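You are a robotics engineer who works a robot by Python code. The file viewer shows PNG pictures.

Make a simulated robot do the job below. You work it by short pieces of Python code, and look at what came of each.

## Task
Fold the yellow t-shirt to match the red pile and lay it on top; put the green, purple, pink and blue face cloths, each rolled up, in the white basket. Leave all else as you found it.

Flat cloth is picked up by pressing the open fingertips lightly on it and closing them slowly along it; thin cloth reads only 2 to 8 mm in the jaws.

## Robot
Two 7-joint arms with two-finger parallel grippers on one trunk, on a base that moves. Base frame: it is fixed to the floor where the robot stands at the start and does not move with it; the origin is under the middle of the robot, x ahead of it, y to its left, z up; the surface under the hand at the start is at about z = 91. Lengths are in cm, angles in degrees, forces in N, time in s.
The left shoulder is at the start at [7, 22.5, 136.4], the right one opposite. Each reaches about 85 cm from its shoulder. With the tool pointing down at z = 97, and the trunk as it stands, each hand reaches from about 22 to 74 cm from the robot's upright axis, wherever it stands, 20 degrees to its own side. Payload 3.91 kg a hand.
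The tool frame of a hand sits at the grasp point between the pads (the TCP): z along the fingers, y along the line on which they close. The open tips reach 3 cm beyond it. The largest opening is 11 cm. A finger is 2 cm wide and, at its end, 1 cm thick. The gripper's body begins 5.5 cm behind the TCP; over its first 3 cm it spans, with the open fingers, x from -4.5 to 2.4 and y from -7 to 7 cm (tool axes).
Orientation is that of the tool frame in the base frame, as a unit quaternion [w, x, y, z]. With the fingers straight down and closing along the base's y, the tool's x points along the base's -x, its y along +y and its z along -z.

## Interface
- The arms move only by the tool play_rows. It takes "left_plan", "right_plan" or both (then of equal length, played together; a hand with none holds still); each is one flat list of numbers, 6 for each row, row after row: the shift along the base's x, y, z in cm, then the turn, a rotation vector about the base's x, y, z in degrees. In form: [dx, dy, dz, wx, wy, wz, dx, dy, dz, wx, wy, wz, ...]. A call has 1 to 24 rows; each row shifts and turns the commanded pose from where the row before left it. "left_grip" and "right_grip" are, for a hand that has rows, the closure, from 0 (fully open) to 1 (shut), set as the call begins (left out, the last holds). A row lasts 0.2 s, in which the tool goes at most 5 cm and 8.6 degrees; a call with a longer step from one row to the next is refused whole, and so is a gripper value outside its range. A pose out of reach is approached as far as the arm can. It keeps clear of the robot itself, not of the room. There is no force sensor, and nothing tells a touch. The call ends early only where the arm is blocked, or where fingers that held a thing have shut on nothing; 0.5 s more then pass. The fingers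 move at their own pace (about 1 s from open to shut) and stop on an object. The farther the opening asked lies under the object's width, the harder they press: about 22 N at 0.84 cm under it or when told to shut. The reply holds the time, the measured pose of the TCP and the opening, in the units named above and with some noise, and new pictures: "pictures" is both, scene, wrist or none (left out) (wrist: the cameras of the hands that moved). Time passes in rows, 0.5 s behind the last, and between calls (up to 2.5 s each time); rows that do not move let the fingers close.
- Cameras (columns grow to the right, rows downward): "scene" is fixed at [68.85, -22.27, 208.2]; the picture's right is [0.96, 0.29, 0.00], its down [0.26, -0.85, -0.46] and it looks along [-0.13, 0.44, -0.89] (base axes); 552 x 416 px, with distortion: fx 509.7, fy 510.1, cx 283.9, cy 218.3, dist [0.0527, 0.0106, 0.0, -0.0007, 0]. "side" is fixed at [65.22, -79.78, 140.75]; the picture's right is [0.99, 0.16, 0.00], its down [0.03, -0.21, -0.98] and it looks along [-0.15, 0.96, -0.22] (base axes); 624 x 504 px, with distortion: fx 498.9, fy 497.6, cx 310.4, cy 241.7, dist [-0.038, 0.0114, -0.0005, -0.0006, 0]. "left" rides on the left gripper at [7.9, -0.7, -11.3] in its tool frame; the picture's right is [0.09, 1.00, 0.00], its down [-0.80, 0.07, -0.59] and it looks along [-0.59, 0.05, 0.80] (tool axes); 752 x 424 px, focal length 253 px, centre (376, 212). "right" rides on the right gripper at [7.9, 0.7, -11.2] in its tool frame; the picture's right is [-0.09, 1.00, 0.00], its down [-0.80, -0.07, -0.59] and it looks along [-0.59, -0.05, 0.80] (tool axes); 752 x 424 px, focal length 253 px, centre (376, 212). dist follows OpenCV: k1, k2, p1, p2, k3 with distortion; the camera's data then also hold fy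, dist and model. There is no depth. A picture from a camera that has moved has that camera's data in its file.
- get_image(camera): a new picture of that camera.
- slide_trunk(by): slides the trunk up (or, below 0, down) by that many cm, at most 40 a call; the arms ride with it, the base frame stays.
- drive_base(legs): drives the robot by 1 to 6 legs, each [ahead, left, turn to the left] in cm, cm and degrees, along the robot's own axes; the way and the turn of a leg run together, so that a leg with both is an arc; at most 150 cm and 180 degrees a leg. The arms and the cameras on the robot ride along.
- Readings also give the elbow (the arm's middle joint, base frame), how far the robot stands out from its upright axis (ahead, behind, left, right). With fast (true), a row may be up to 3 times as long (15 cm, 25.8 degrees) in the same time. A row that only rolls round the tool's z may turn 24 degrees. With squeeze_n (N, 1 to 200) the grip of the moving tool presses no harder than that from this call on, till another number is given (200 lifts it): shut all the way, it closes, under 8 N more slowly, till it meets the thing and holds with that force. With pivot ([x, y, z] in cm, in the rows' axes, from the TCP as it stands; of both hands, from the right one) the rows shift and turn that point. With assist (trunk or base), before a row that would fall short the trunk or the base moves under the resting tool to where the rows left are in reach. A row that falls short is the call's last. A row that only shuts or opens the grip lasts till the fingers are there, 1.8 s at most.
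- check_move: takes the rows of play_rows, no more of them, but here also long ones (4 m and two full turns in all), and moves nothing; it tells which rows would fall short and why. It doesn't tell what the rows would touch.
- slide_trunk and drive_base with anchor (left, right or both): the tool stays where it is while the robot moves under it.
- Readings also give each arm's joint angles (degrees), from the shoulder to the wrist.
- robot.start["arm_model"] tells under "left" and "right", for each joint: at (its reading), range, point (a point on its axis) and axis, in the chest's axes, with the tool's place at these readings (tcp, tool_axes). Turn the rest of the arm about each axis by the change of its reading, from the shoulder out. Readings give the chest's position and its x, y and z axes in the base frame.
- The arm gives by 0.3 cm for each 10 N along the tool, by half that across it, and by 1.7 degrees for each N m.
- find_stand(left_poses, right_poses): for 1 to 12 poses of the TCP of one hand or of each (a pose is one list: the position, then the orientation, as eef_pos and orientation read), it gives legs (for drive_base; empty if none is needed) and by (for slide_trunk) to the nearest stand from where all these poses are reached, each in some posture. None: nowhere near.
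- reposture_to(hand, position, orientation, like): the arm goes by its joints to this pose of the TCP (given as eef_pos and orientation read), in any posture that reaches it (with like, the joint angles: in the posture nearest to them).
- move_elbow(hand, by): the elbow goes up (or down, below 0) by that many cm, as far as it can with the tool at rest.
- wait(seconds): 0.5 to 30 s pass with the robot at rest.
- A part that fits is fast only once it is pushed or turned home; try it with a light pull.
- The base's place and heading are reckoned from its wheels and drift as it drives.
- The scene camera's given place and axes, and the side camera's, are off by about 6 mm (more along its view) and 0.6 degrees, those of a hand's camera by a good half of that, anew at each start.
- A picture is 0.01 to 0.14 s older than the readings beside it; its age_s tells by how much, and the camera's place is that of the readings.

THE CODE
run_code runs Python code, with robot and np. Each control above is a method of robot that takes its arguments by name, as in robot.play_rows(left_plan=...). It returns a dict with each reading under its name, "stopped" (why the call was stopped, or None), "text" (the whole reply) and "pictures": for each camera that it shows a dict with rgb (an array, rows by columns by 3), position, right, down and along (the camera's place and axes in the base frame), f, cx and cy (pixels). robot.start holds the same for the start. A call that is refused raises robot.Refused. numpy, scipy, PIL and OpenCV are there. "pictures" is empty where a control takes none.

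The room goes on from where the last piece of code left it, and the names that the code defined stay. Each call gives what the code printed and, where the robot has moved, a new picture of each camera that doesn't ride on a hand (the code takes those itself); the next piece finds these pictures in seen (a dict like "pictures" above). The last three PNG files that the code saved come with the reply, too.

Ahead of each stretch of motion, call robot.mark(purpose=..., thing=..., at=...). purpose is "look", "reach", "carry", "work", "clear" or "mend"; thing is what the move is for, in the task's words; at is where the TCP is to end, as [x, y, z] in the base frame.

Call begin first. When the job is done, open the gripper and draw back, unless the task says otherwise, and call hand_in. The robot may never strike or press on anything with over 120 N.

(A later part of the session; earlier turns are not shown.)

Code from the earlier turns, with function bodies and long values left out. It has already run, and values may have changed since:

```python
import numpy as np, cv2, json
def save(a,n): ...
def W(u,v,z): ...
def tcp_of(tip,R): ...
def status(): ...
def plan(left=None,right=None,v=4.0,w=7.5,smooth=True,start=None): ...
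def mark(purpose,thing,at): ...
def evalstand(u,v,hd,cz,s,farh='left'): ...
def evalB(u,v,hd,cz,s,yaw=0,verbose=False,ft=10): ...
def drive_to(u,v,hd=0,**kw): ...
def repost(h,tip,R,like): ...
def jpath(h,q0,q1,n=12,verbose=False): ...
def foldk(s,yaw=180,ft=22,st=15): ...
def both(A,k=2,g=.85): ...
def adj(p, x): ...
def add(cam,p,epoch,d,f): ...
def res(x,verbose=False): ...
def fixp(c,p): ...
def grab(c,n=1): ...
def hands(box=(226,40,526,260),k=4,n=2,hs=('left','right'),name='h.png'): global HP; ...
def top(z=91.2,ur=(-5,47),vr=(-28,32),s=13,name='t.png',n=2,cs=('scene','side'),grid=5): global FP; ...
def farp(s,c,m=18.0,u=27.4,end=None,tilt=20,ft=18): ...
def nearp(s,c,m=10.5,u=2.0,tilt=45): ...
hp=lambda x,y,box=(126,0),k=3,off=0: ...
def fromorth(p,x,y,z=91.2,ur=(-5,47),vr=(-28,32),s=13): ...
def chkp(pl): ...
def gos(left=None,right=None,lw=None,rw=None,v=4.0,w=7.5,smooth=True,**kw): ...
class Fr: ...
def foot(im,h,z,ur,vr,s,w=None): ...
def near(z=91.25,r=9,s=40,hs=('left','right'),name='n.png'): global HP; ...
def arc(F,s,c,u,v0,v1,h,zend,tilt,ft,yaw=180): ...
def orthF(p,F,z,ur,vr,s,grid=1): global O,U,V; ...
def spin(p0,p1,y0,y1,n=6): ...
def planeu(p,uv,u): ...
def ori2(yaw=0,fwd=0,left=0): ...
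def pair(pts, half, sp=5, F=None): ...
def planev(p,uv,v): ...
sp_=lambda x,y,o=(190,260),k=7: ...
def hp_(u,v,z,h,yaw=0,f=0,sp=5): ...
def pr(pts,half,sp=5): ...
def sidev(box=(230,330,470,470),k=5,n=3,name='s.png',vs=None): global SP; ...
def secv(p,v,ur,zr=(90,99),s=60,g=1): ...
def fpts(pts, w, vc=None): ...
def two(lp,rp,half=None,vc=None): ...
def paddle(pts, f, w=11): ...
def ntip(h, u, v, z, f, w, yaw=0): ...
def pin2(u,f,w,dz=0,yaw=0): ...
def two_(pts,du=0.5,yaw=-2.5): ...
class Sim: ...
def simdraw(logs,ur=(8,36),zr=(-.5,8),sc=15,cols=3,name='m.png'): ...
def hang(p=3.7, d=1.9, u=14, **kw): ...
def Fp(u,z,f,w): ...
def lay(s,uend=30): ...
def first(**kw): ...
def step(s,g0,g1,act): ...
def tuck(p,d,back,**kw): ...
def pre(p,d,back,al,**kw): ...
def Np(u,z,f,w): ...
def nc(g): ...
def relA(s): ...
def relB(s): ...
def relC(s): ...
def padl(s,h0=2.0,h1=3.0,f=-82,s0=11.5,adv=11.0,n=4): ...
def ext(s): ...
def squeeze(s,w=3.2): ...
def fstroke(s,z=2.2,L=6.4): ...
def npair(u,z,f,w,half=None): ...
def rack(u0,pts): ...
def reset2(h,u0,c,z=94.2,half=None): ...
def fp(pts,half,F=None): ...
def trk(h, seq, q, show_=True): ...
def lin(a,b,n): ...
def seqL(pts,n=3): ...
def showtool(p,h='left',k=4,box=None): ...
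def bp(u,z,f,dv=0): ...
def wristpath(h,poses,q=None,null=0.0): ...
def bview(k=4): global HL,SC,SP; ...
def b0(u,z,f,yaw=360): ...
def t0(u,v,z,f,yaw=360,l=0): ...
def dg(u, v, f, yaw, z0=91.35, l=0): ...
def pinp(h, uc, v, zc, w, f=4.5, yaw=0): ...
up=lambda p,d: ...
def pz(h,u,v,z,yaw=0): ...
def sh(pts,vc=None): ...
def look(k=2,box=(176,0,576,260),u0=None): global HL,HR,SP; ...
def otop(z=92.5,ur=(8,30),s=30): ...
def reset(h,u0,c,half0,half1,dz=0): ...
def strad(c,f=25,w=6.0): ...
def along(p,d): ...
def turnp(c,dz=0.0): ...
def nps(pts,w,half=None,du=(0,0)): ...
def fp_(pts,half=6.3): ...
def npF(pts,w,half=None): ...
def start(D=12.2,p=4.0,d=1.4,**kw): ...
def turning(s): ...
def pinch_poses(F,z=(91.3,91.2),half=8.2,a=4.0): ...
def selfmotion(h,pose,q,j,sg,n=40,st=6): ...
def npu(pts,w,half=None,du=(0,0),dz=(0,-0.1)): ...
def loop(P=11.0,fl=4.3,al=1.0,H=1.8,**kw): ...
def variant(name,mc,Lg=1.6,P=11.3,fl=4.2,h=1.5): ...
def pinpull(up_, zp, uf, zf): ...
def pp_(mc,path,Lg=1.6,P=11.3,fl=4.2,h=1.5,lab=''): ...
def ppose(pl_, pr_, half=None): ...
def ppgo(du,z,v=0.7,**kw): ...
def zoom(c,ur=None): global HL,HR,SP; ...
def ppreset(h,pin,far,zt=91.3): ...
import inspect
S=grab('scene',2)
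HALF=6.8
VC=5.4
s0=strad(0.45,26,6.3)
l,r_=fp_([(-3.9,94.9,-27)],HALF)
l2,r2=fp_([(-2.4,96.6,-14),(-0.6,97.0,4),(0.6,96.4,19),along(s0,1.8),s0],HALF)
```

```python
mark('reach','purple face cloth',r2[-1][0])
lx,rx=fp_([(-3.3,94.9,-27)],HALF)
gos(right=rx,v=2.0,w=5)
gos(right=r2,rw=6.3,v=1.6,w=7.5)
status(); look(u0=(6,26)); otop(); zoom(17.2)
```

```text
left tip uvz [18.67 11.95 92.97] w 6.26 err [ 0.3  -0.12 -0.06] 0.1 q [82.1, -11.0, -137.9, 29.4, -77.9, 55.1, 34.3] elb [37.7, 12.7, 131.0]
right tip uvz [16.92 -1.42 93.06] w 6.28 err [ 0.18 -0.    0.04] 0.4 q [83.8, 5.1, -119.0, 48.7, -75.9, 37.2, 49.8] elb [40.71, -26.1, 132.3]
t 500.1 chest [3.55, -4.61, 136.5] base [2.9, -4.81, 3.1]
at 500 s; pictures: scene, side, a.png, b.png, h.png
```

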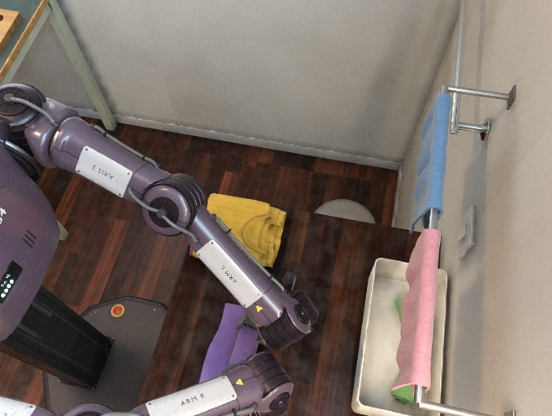

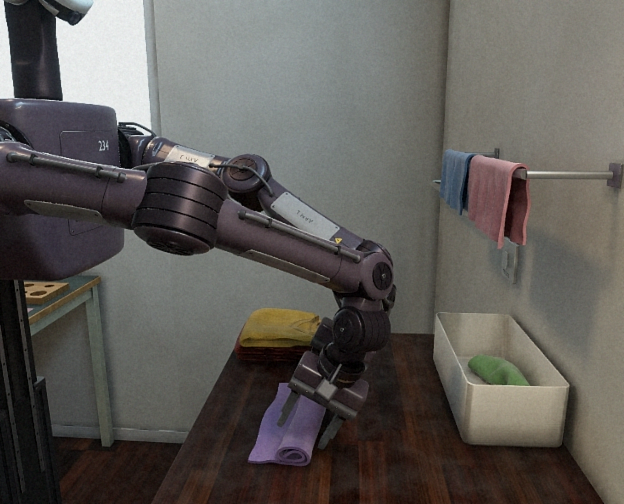

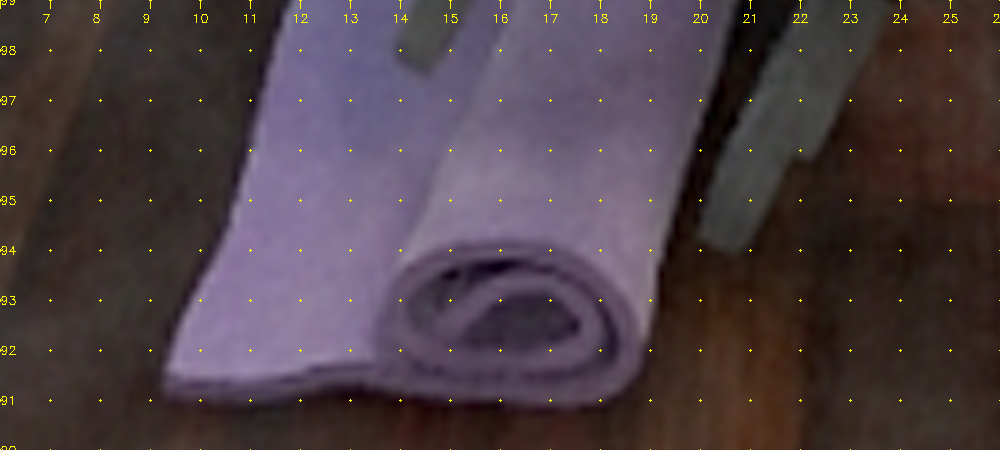

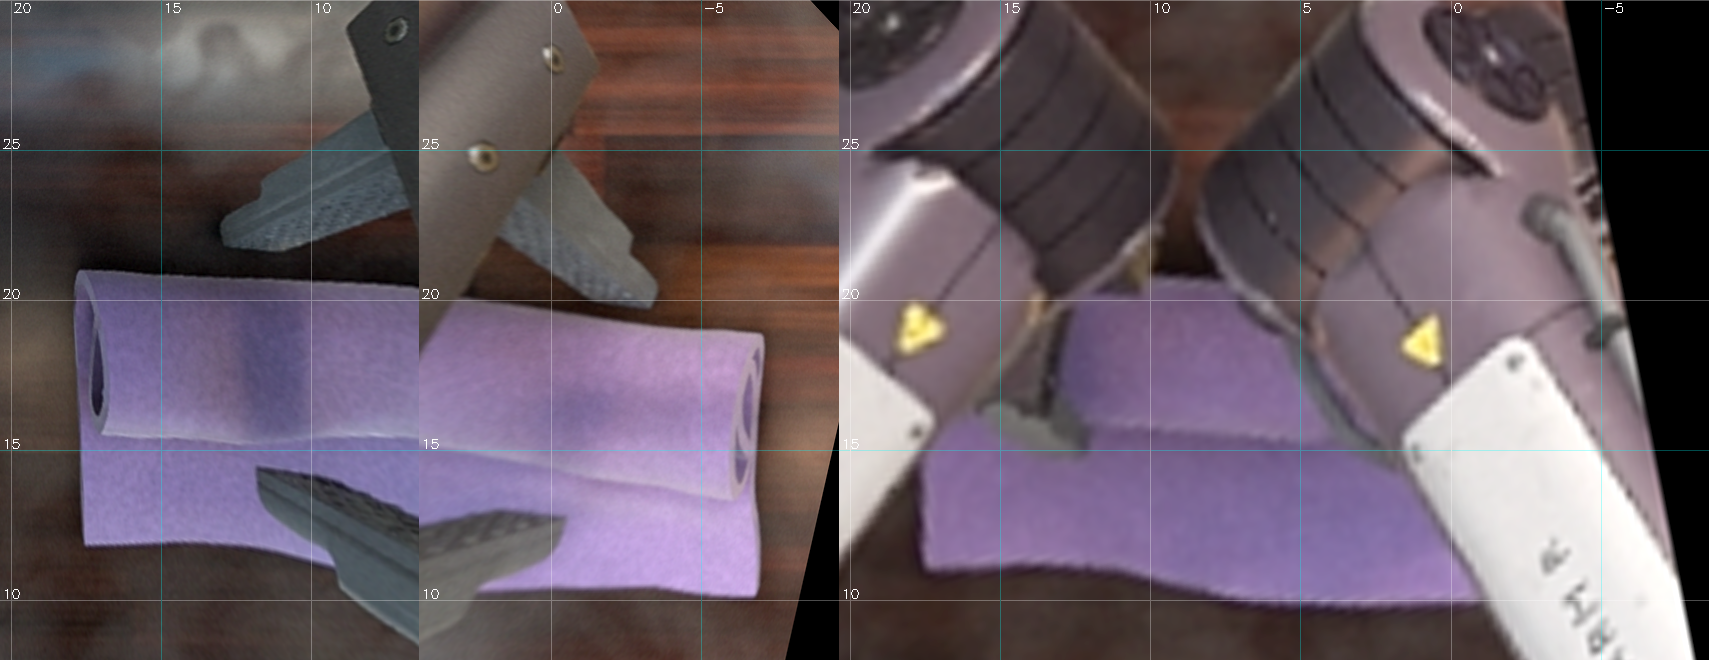

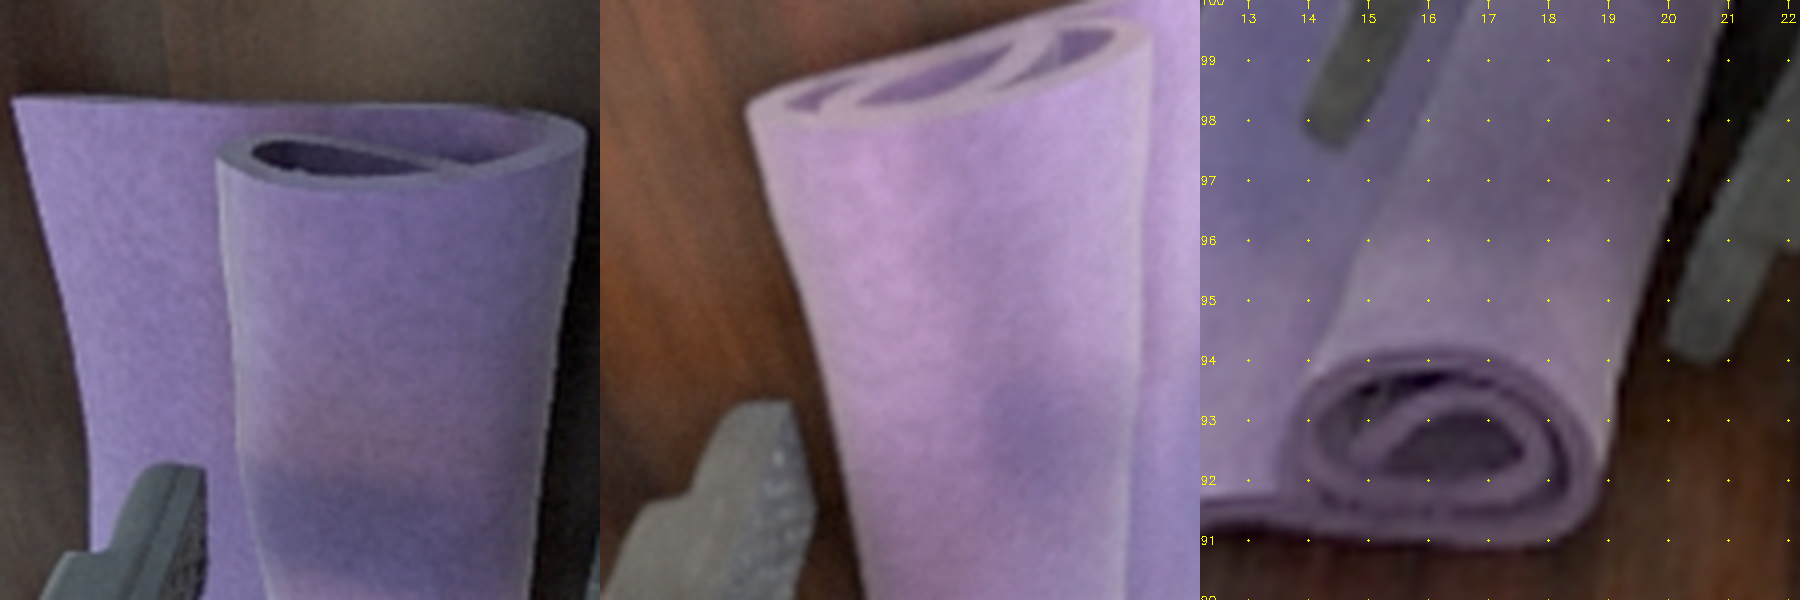

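```python
c=0.3
l,r_=fp_([(c-0.5,92.1,25)],HALF)
mark('work','purple face cloth',l[-1][0])
gos(l,r_,lw=1.9,rw=1.9,v=0.25,w=5)
status(); look(u0=(6,26)); otop(); zoom(16.7)
```

```text
left tip uvz [18.   12.09 92.09] w 1.93 err [ 0.27 -0.06 -0.01] 0.4 q [84.2, -5.3, -131.8, 40.0, -73.2, 47.0, 41.1] elb [38.3, 15.6, 132.1]
right tip uvz [16.21 -1.34 92.14] w 1.91 err [ 0.12 -0.01  0.04] 0.4 q [84.5, 7.2, -120.4, 54.2, -71.5, 36.0, 54.2] elb [40.8, -27.1, 132.6]
t 501.8 chest [3.53, -4.56, 136.41] base [2.91, -4.81, 3.1]
at 502 s; pictures: scene, side, a.png, b.png, h.png
```

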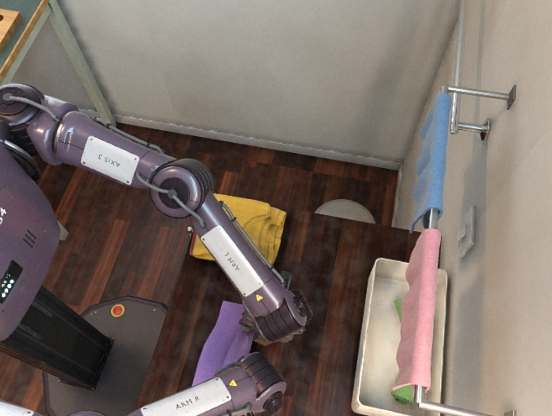

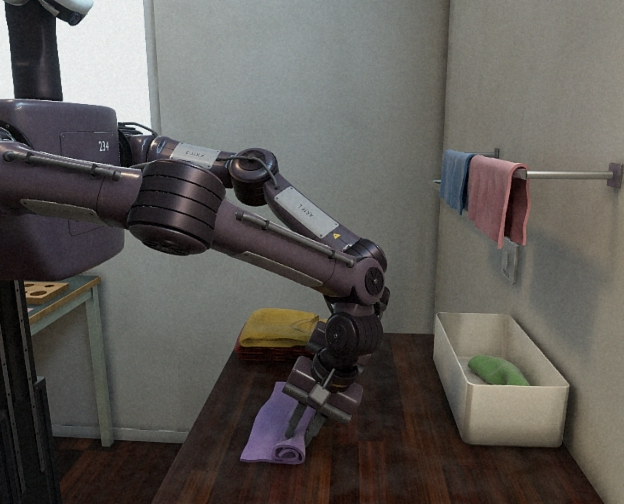

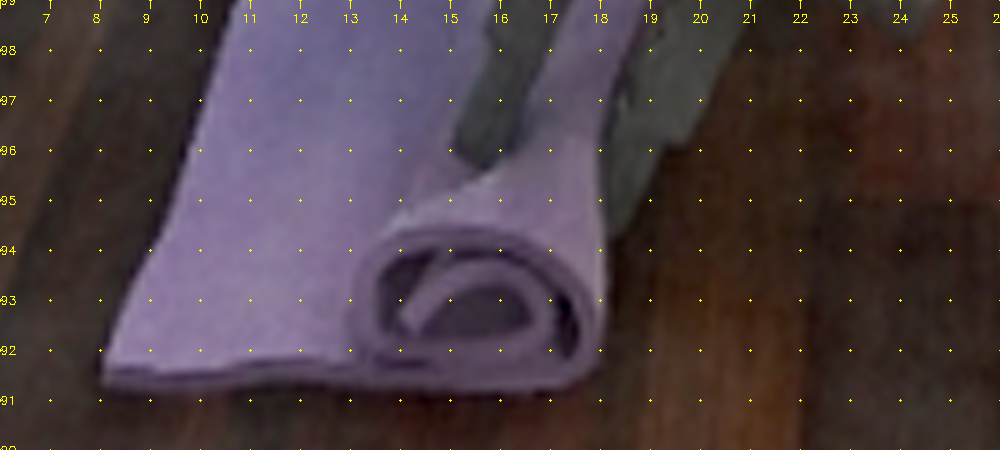

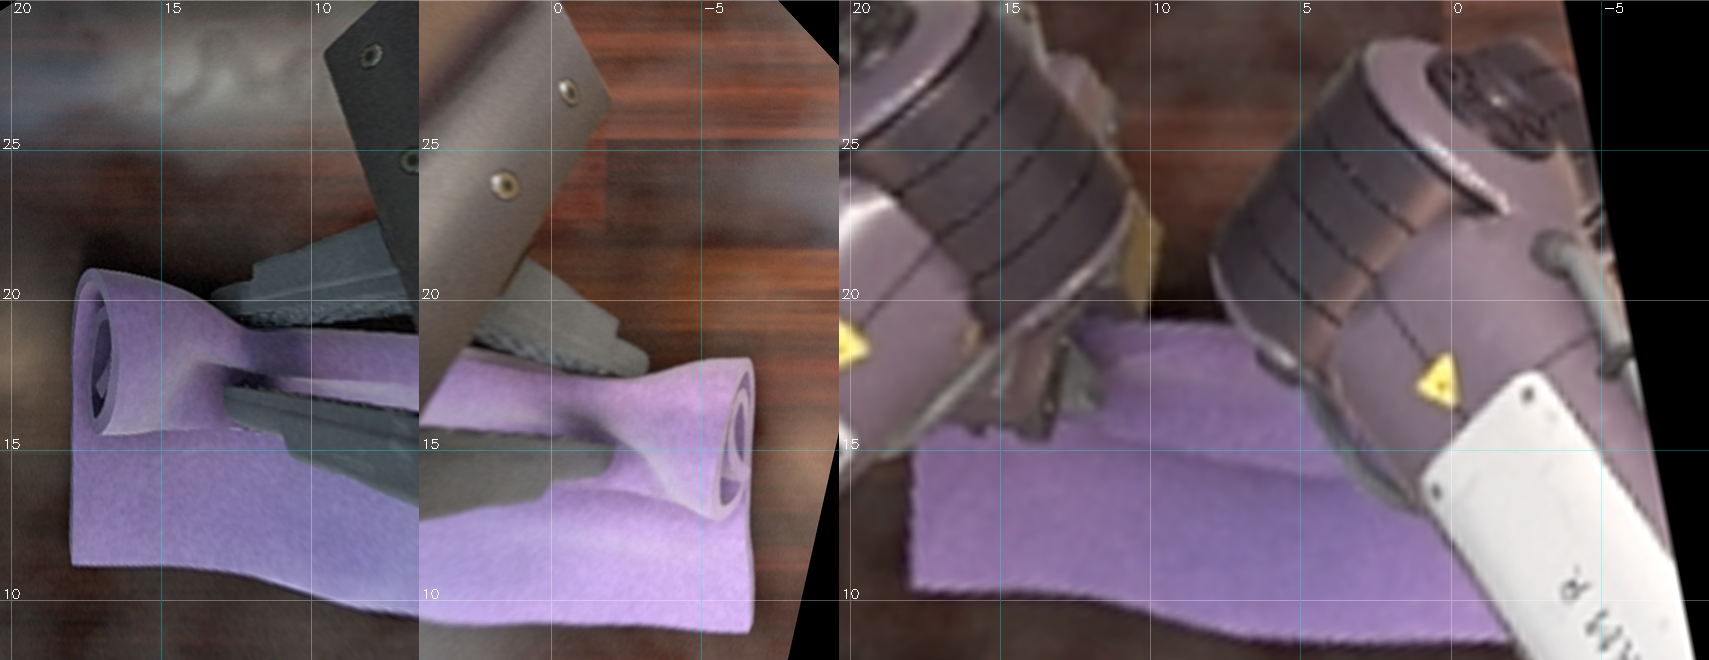

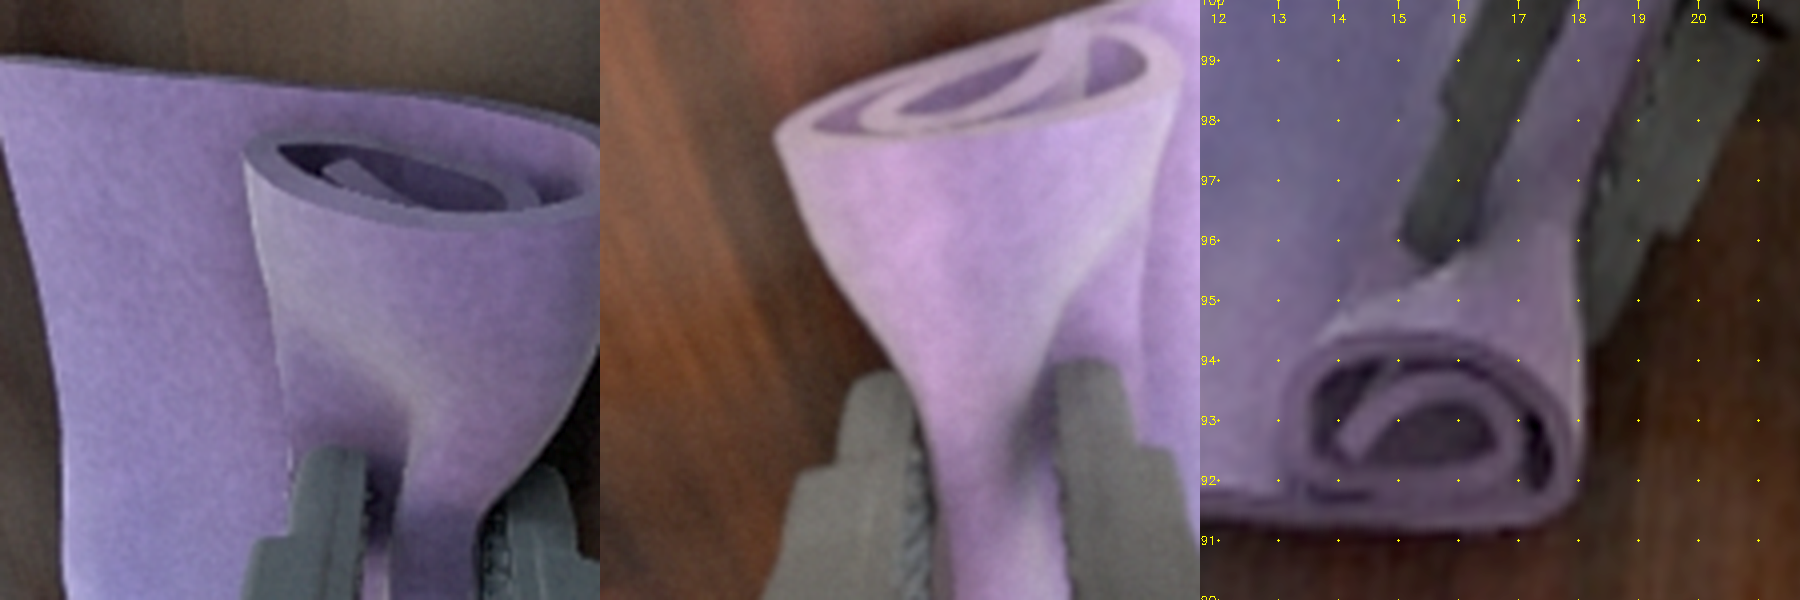

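```python
def fpy(pts,half,vc=None):
    vc=VC if vc is None else vc
    L=[];R=[]
    for u,z,f,a in pts:
        Fq=Fr(u,vc,a); l_,r2_=pair([(0,0,z,f)],half,5,Fq); L+=l_; R+=r2_
    return L,R
l,r_=fpy([(16.7,92.7,0,-6),(16.1,93.0,-25,-4),(15.3,93.3,-48,-2),(14.3,93.5,-68,0)],HALF)
mark('work','purple face cloth',l[-1][0])
gos(l,r_,v=1,w=7.5)
status(); look(u0=(5,25)); otop(ur=(4,26)); zoom(13.7)
```

```text
right hand would fall short: row 13 (row 13: joint 3 at its end (1 is at the shoulder); short by 0.5 cm and 6.0 degrees; another posture of the arm reaches the last pose; with assist the robot looks for a place from which the rows are in reach)
Traceback (most recent call last):
  File "code222", line 9, in <module>
    gos(l,r_,v=1,w=7.5)
    ~~~^^^^^^^^^^^^^^^^
  File "code26", line 10, in gos
    if not chkp(pl): raise RuntimeError('not in reach')
                     ^^^^^^^^^^^^^^^^^^^^^^^^^^^^^^^^^^
RuntimeError: not in reach
at 502 s; pictures: scene, side
```

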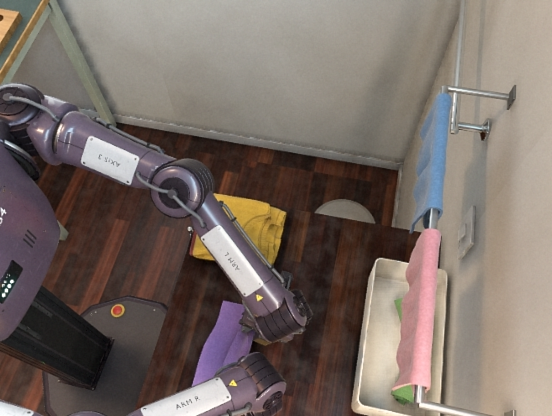

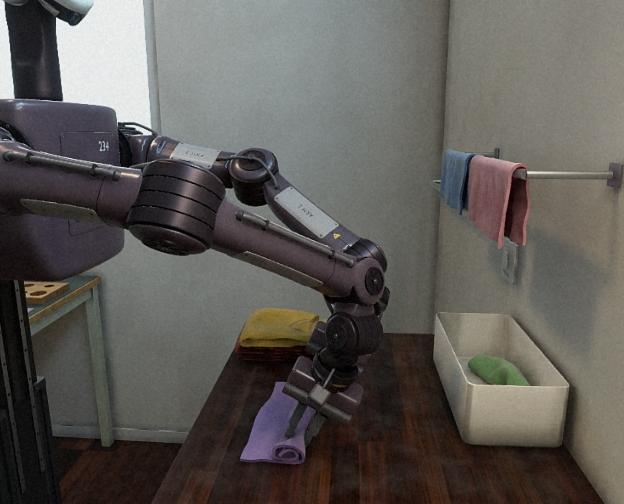

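```python
am=robot.start['arm_model']
print([j['range'] for j in am['right']['joints']] if 'joints' in am['right'] else am['right'])
for pts in ([(16.7,92.7,0,-6),(16.1,93.0,-25,-4),(15.3,93.3,-48,-2),(14.6,93.45,-62,0)],
            [(16.7,92.7,0,-7),(16.1,93.0,-25,-7),(15.3,93.3,-48,-7),(14.3,93.5,-68,-7)],
            [(16.7,92.7,0,-6),(16.3,93.0,-25,-4),(15.8,93.3,-48,-2),(15.3,93.5,-68,0)],
            [(16.7,92.7,0,-6),(16.1,93.0,-25,-4),(15.3,93.3,-48,-2),(14.3,93.5,-68,0)]):
    l,r_=fpy(pts,HALF)
    for w in (7.5,5):
        pl=plan(l,r_,1,w); print(pts[-1],w,chkp(pl))
```

```text
{'at': [164.41, 12.35, -138.04, 78.81, 70.02, 110.8, -71.66], 'range': [[-66.0, 170.0], [-23.0, 147.0], [-147.0, 147.0], [2.0, 144.0], [-84.0, 84.0], [-115.0, 115.0], [-172.0, 172.0]], 'point': [[6.68, -15.6, 0.02], [6.68, -22.6, 0.02], [9.02, -24.53, 8.49], [16.0, -27.72, 28.14], [38.76, -11.32, 33.54], [36.54, -4.67, 36.2], [36.56, -4.67, 30.7]], 'axis': [[0.0, -1.0, -0.0007], [0.9638, 0.0002, -0.2665], [0.2603, -0.2145, 0.9414], [-0.602, 0.7262, 0.332], [0.109, -0.3371, 0.9351], [-0.9491, -0.315, -0.003], [0.0031, 0.0002, -1.0]], 'slides': [False, False, False, False, False, False, False], 'tcp': [36.6, -4.66, 17.2], 'tool_axes': [[-1.0, -0.0003, -0.0031], [-0.0003, 1.0, 0.0002], [0.0031, 0.0002, -1.0]]}
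right hand would fall short: row 12 (row 12: joint 3 at its end (1 is at the shoulder); short by 0.3 cm and 4.0 degrees; another posture of the arm reaches the last pose; with assist the robot looks for a place from which the rows are in reach)
(14.6, 93.45, -62, 0) 7.5 False
right hand would fall short: row 18 (row 18: joint 3 at its end (1 is at the shoulder); short by 0.3 cm and 5.0 degrees; another posture of the arm reaches the last pose; with assist the robot looks for a place from which the rows are in reach)
(14.6, 93.45, -62, 0) 5 False
(14.3, 93.5, -68, -7) 7.5 True
(14.3, 93.5, -68, -7) 5 True
(15.3, 93.5, -68, 0) 7.5 True
right hand would fall short: row 18 (row 18: joint 3 at its end (1 is at the shoulder); short by 0.2 cm and 4.0 degrees; another posture of the arm reaches the last pose; with assist the robot looks for a place from which the rows are in reach)
(15.3, 93.5, -68, 0) 5 False
right hand would fall short: row 13 (row 13: joint 3 at its end (1 is at the shoulder); short by 0.5 cm and 6.0 degrees; another posture of the arm reaches the last pose; with assist the robot looks for a place from which the rows are in reach)
(14.3, 93.5, -68, 0) 7.5 False
right hand would fall short: row 18, 19 (row 18: joint 3 at its end (1 is at the shoulder); short by 0.4 cm and 5.0 degrees; another posture of the arm reaches the last pose; with assist the robot looks for a place from which the rows are in reach)
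(14.3, 93.5, -68, 0) 5 False
at 502 s; pictures: scene, side
```

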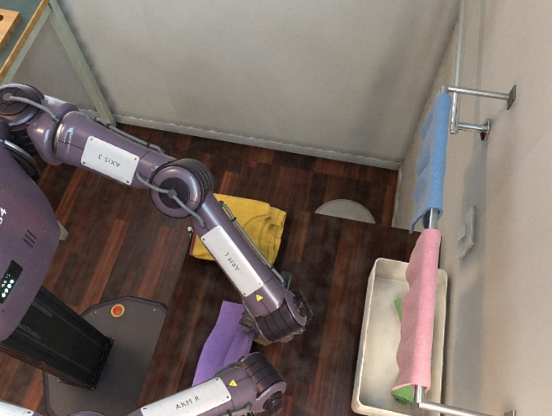

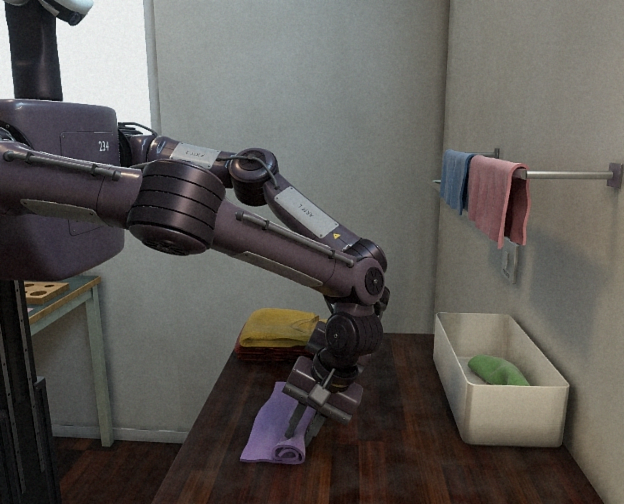

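```python
l,r_=fpy([(16.7,92.7,0,-7),(16.1,93.0,-25,-7),(15.5,93.25,-43,-7)],HALF)
mark('work','purple face cloth',W(14.3,12.1,93.5))
gos(l,r_,v=1,w=7.5)
status(); look(u0=(5,25)); otop(ur=(4,26)); zoom(14.5)
l,r_=fpy([(14.3,93.5,-68,-7)],HALF)
pl=plan(l,r_,1,7.5); print(chkp(pl))
```

```text
left tip uvz [16.3  12.18 93.25] w 1.91 err [-0.03  0.03 -0.01] 0.3 q [86.0, 29.5, -131.3, 113.5, -19.7, -56.3, 51.2] elb [34.6, 33.1, 133.3]
right tip uvz [14.69 -1.35 93.28] w 1.87 err [ 0.02 -0.    0.03] 0.3 q [84.8, 23.1, -127.3, 112.9, -44.5, -61.7, 82.1] elb [39.5, -35.5, 132.8]
t 504.4 chest [3.34, -4.51, 136.49] base [2.9, -4.81, 3.1]
True
at 504 s; pictures: scene, side, a.png, b.png, h.png
```

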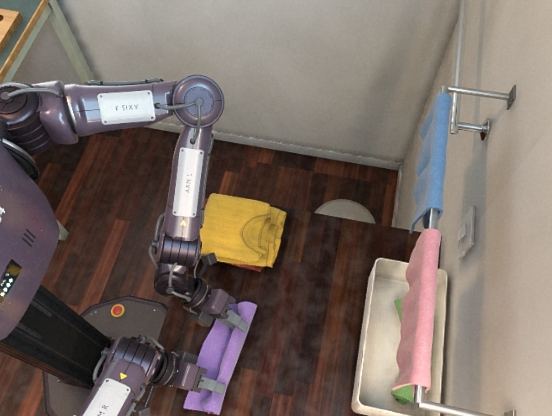

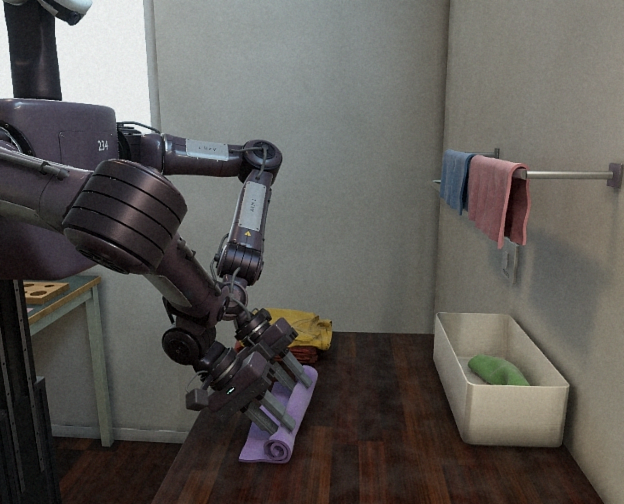

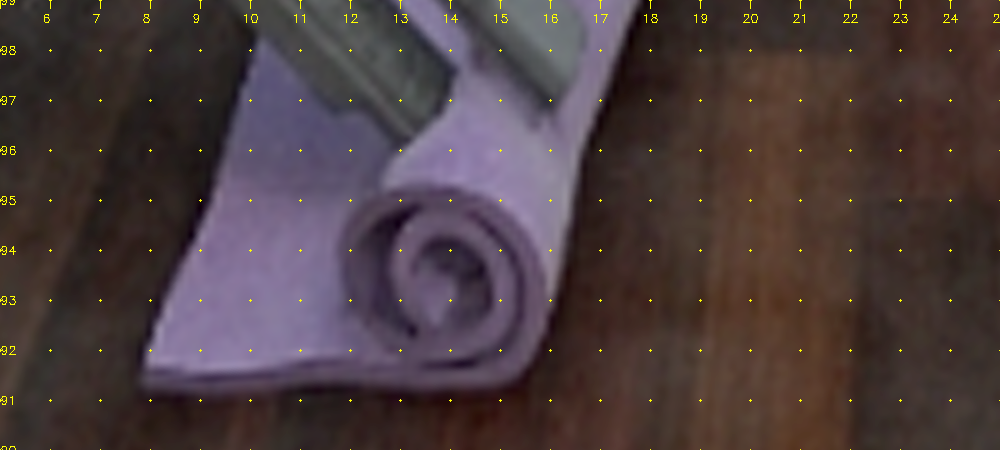

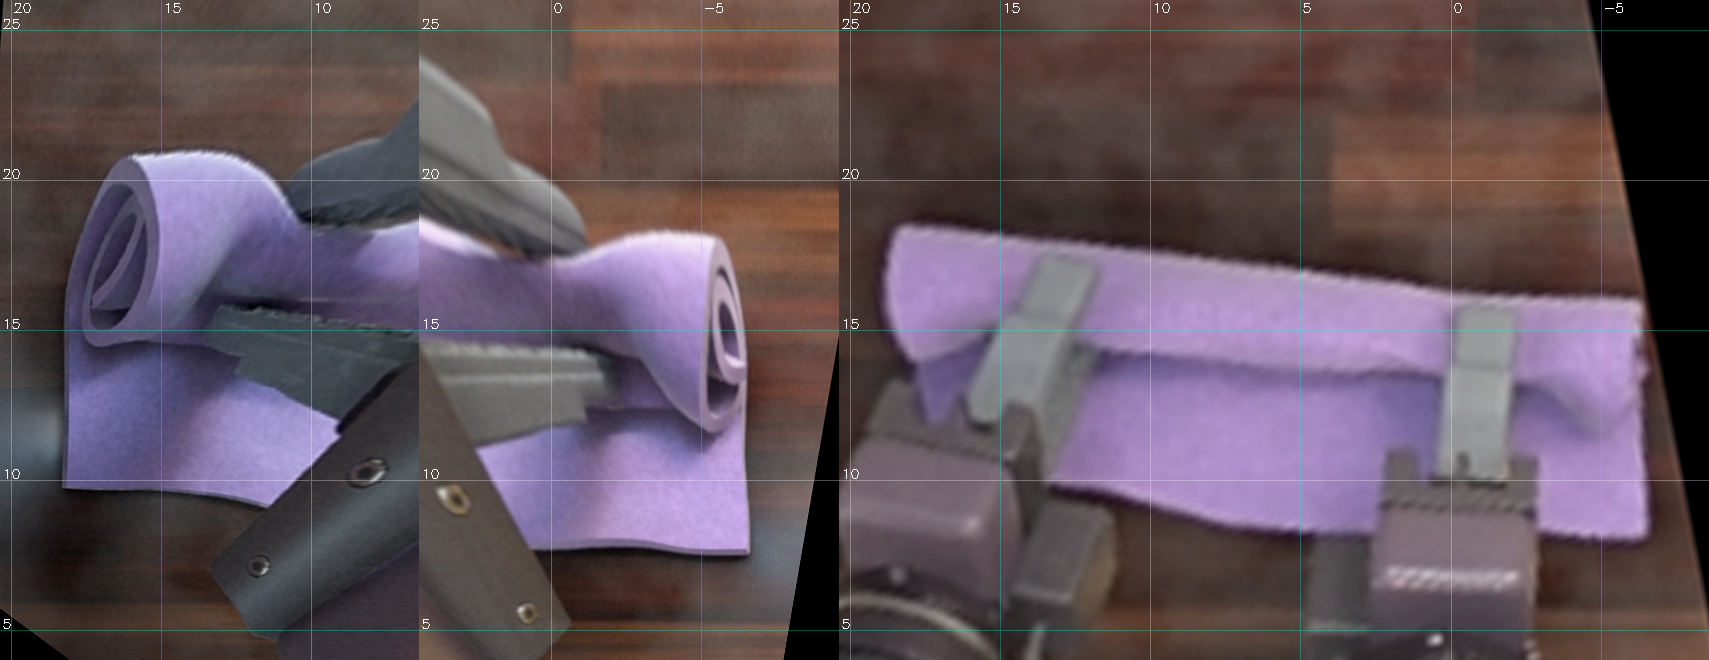

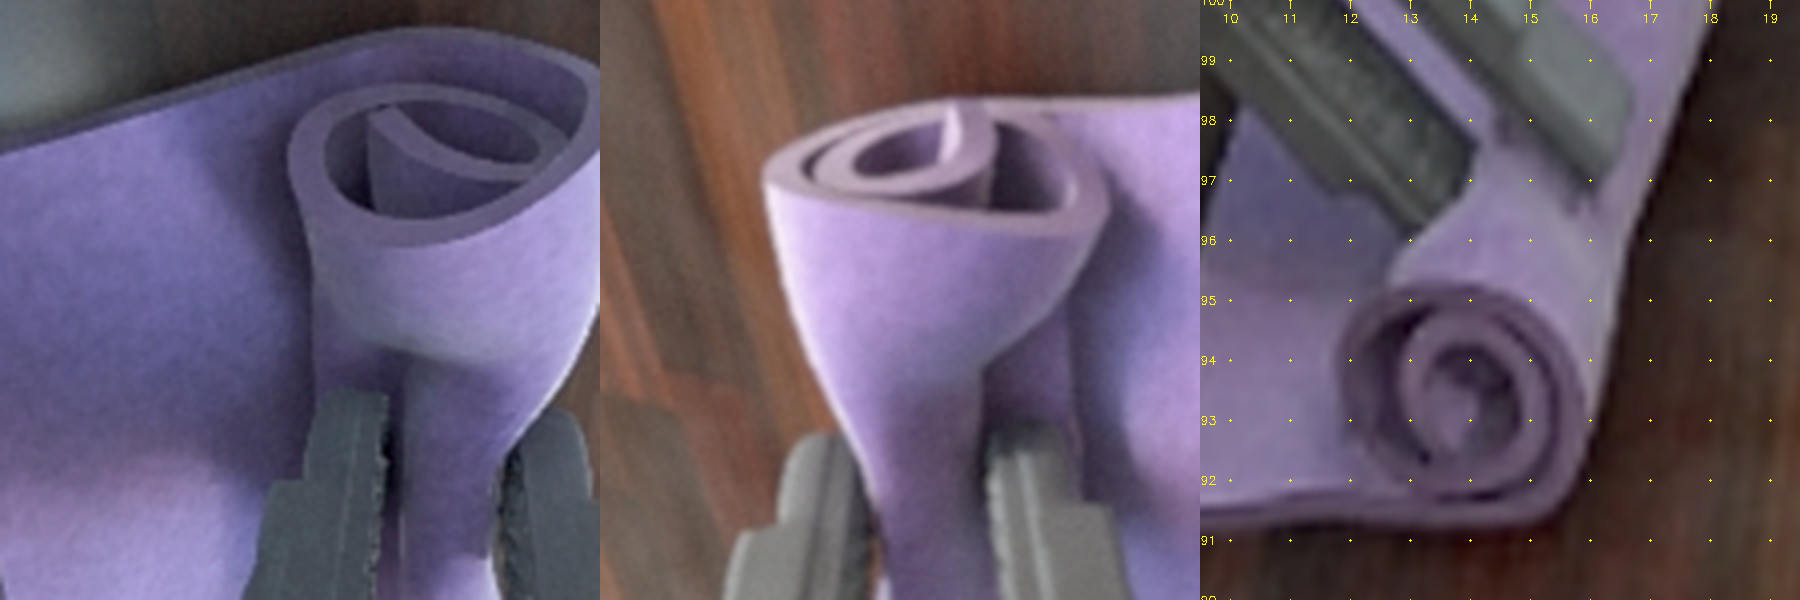

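```python
l,r_=fpy([(14.6,93.4,-68,-7)],HALF)
gos(l,r_,v=1,w=7.5)
status(); look(u0=(5,25)); otop(ur=(4,26)); zoom(13.5)
```

```text
left tip uvz [15.39 12.24 93.38] w 1.91 err [-0.04  0.1  -0.02] 0.5 q [63.3, 20.4, -147.3, 100.1, 83.4, -61.6, -29.8] elb [32.8, 29.0, 122.2]
right tip uvz [13.79 -1.35 93.48] w 1.84 err [ 0.02 -0.    0.06] 0.4 q [77.5, 10.8, -139.8, 106.9, -37.0, -94.0, 87.8] elb [39.8, -29.5, 128.6]
t 506.1 chest [3.28, -4.49, 136.49] base [2.9, -4.81, 3.1]
at 506 s; pictures: scene, side, a.png, b.png, h.png
```

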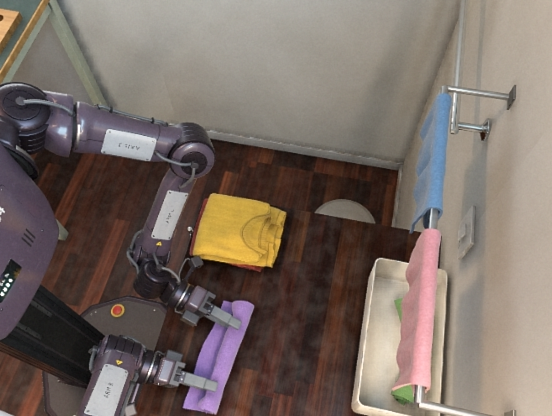

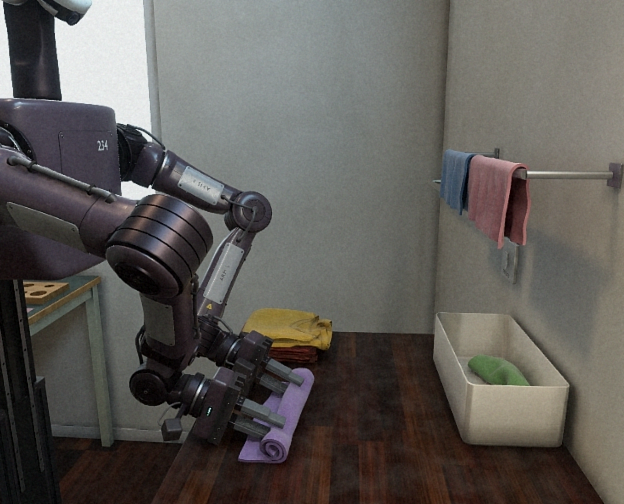

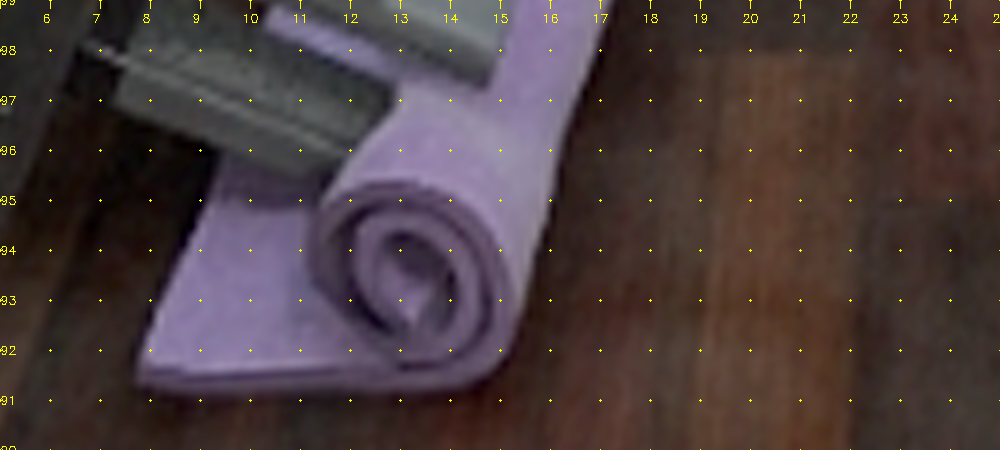

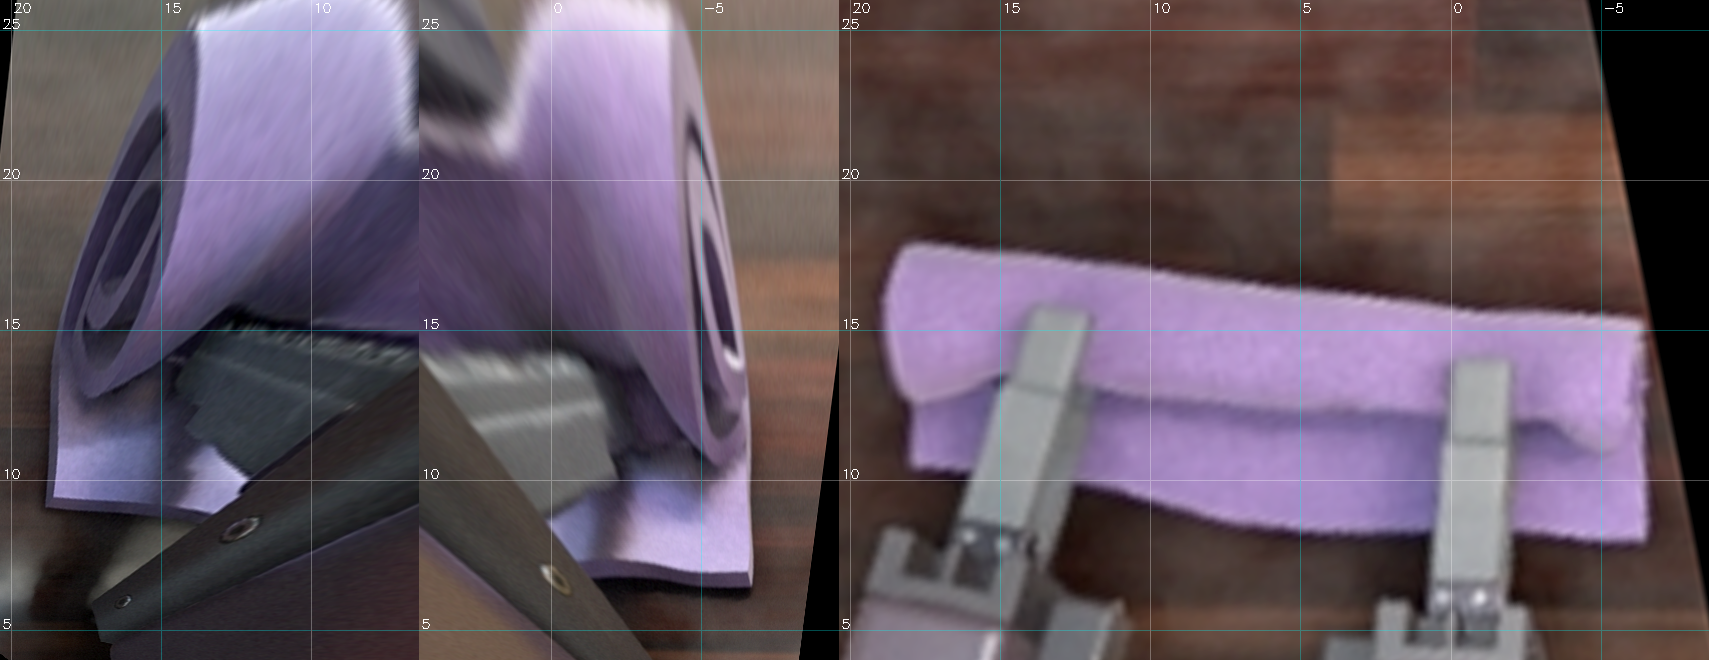

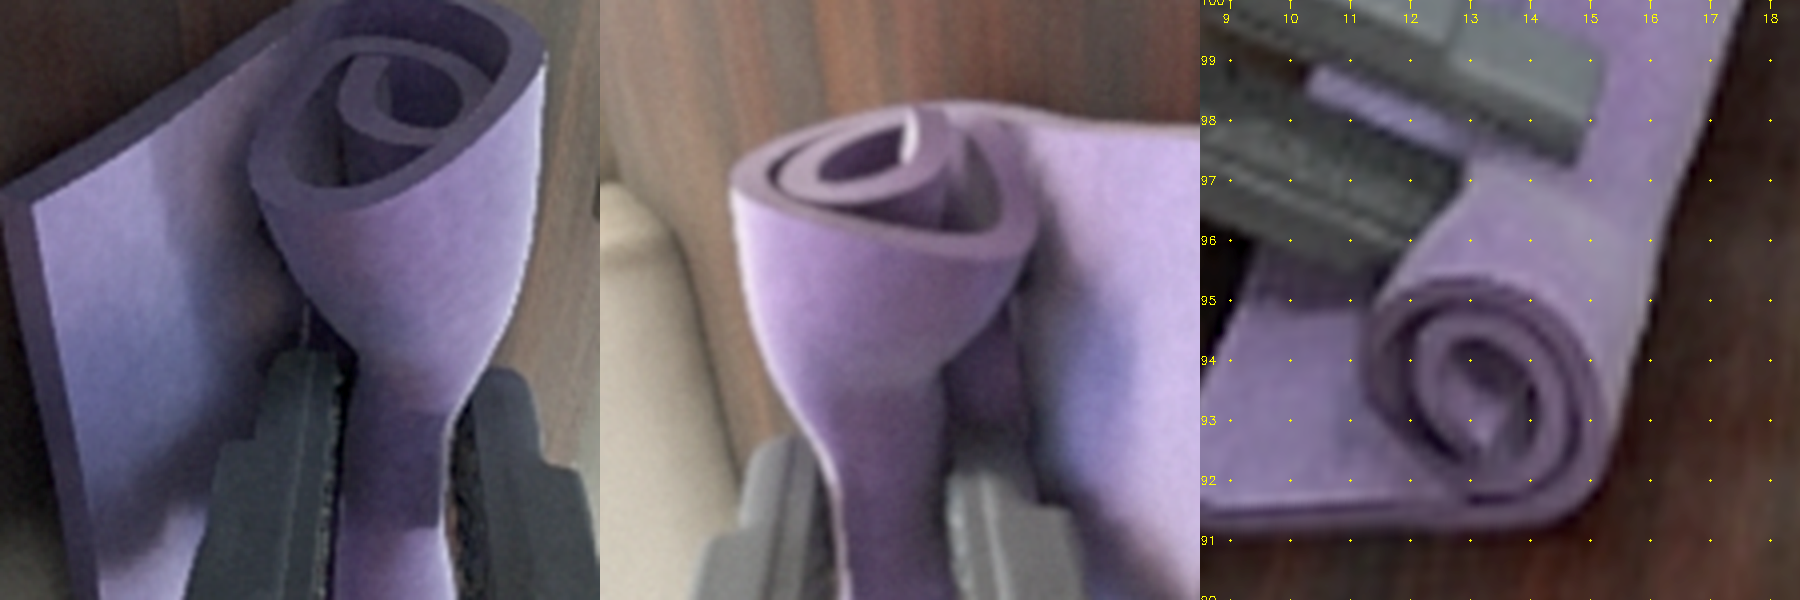

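```python
F=Fr(14.4,5.4,-7); HALF=6.8
def npF(pts,w,half=None):
    # near finger's inner tip at local (u,z); F's yaw is used
    half=HALF if half is None else half
    o=[]
    for u,z,f in pts:
        s,co=np.sin(np.radians(f)),np.cos(np.radians(f))
        o.append((u+w/2*co,z-w/2*s,f))
    return fp_(o,half)
f=-68; w=1.9
print('near inner tip now',0.2-w/2*np.cos(np.radians(f)),93.4+w/2*np.sin(np.radians(f)))
```

```text
near inner tip now -0.15587626374511632 92.51917533816156
at 506 s; pictures: none, as the robot has not moved
```

```python
def npF(pts,w,half=None):
    # near finger's OUTER tip corner at local (u,z); F's yaw is used
    half=HALF if half is None else half
    o=[]
    for u,z,f in pts:
        s,co=np.sin(np.radians(f)),np.cos(np.radians(f))
        o.append((u+(w/2+1)*co,z-(w/2+1)*s,f))
    return fp_(o,half)
la,ra=npF([(-0.6,92.1,-66),(-0.9,92.15,-64),(-2.6,92.5,-58),(-3.9,93.9,-42)],4.8)
lb,rb=fp_([(-0.9,97.3,-22),(0.3,97.6,0),(1.0,96.9,17)],HALF)
s0=strad(0.5,26,6.0)
lc,rc=fp_([along(s0,2.0),s0],HALF)
pl=plan(la+lb+lc,None,1.5,7.5); print(chkp(pl))
mark('work','purple face cloth',lc[-1][0])
gos(left=la,lw=4.8,v=0.9,w=6)
status(); look(u0=(5,25)); otop(ur=(4,26)); zoom(13.5)
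```

```text
True
left tip uvz [13.85 12.33 96.13] w 4.81 err [-0.01  0.01 -0.04] 0.4 q [41.7, 47.7, -84.4, 121.3, -11.2, -64.7, 3.3] elb [22.1, 39.9, 120.5]
right tip uvz [13.78 -1.34 93.47] w 1.84 err [0.01 0.01 0.06] 0.2 q [77.4, 10.8, -139.8, 106.9, -37.1, -93.9, 87.8] elb [39.8, -29.5, 128.6]
t 508.6 chest [3.27, -4.46, 136.51] base [2.9, -4.81, 3.1]
at 509 s; pictures: scene, side, a.png, b.png, h.png
```

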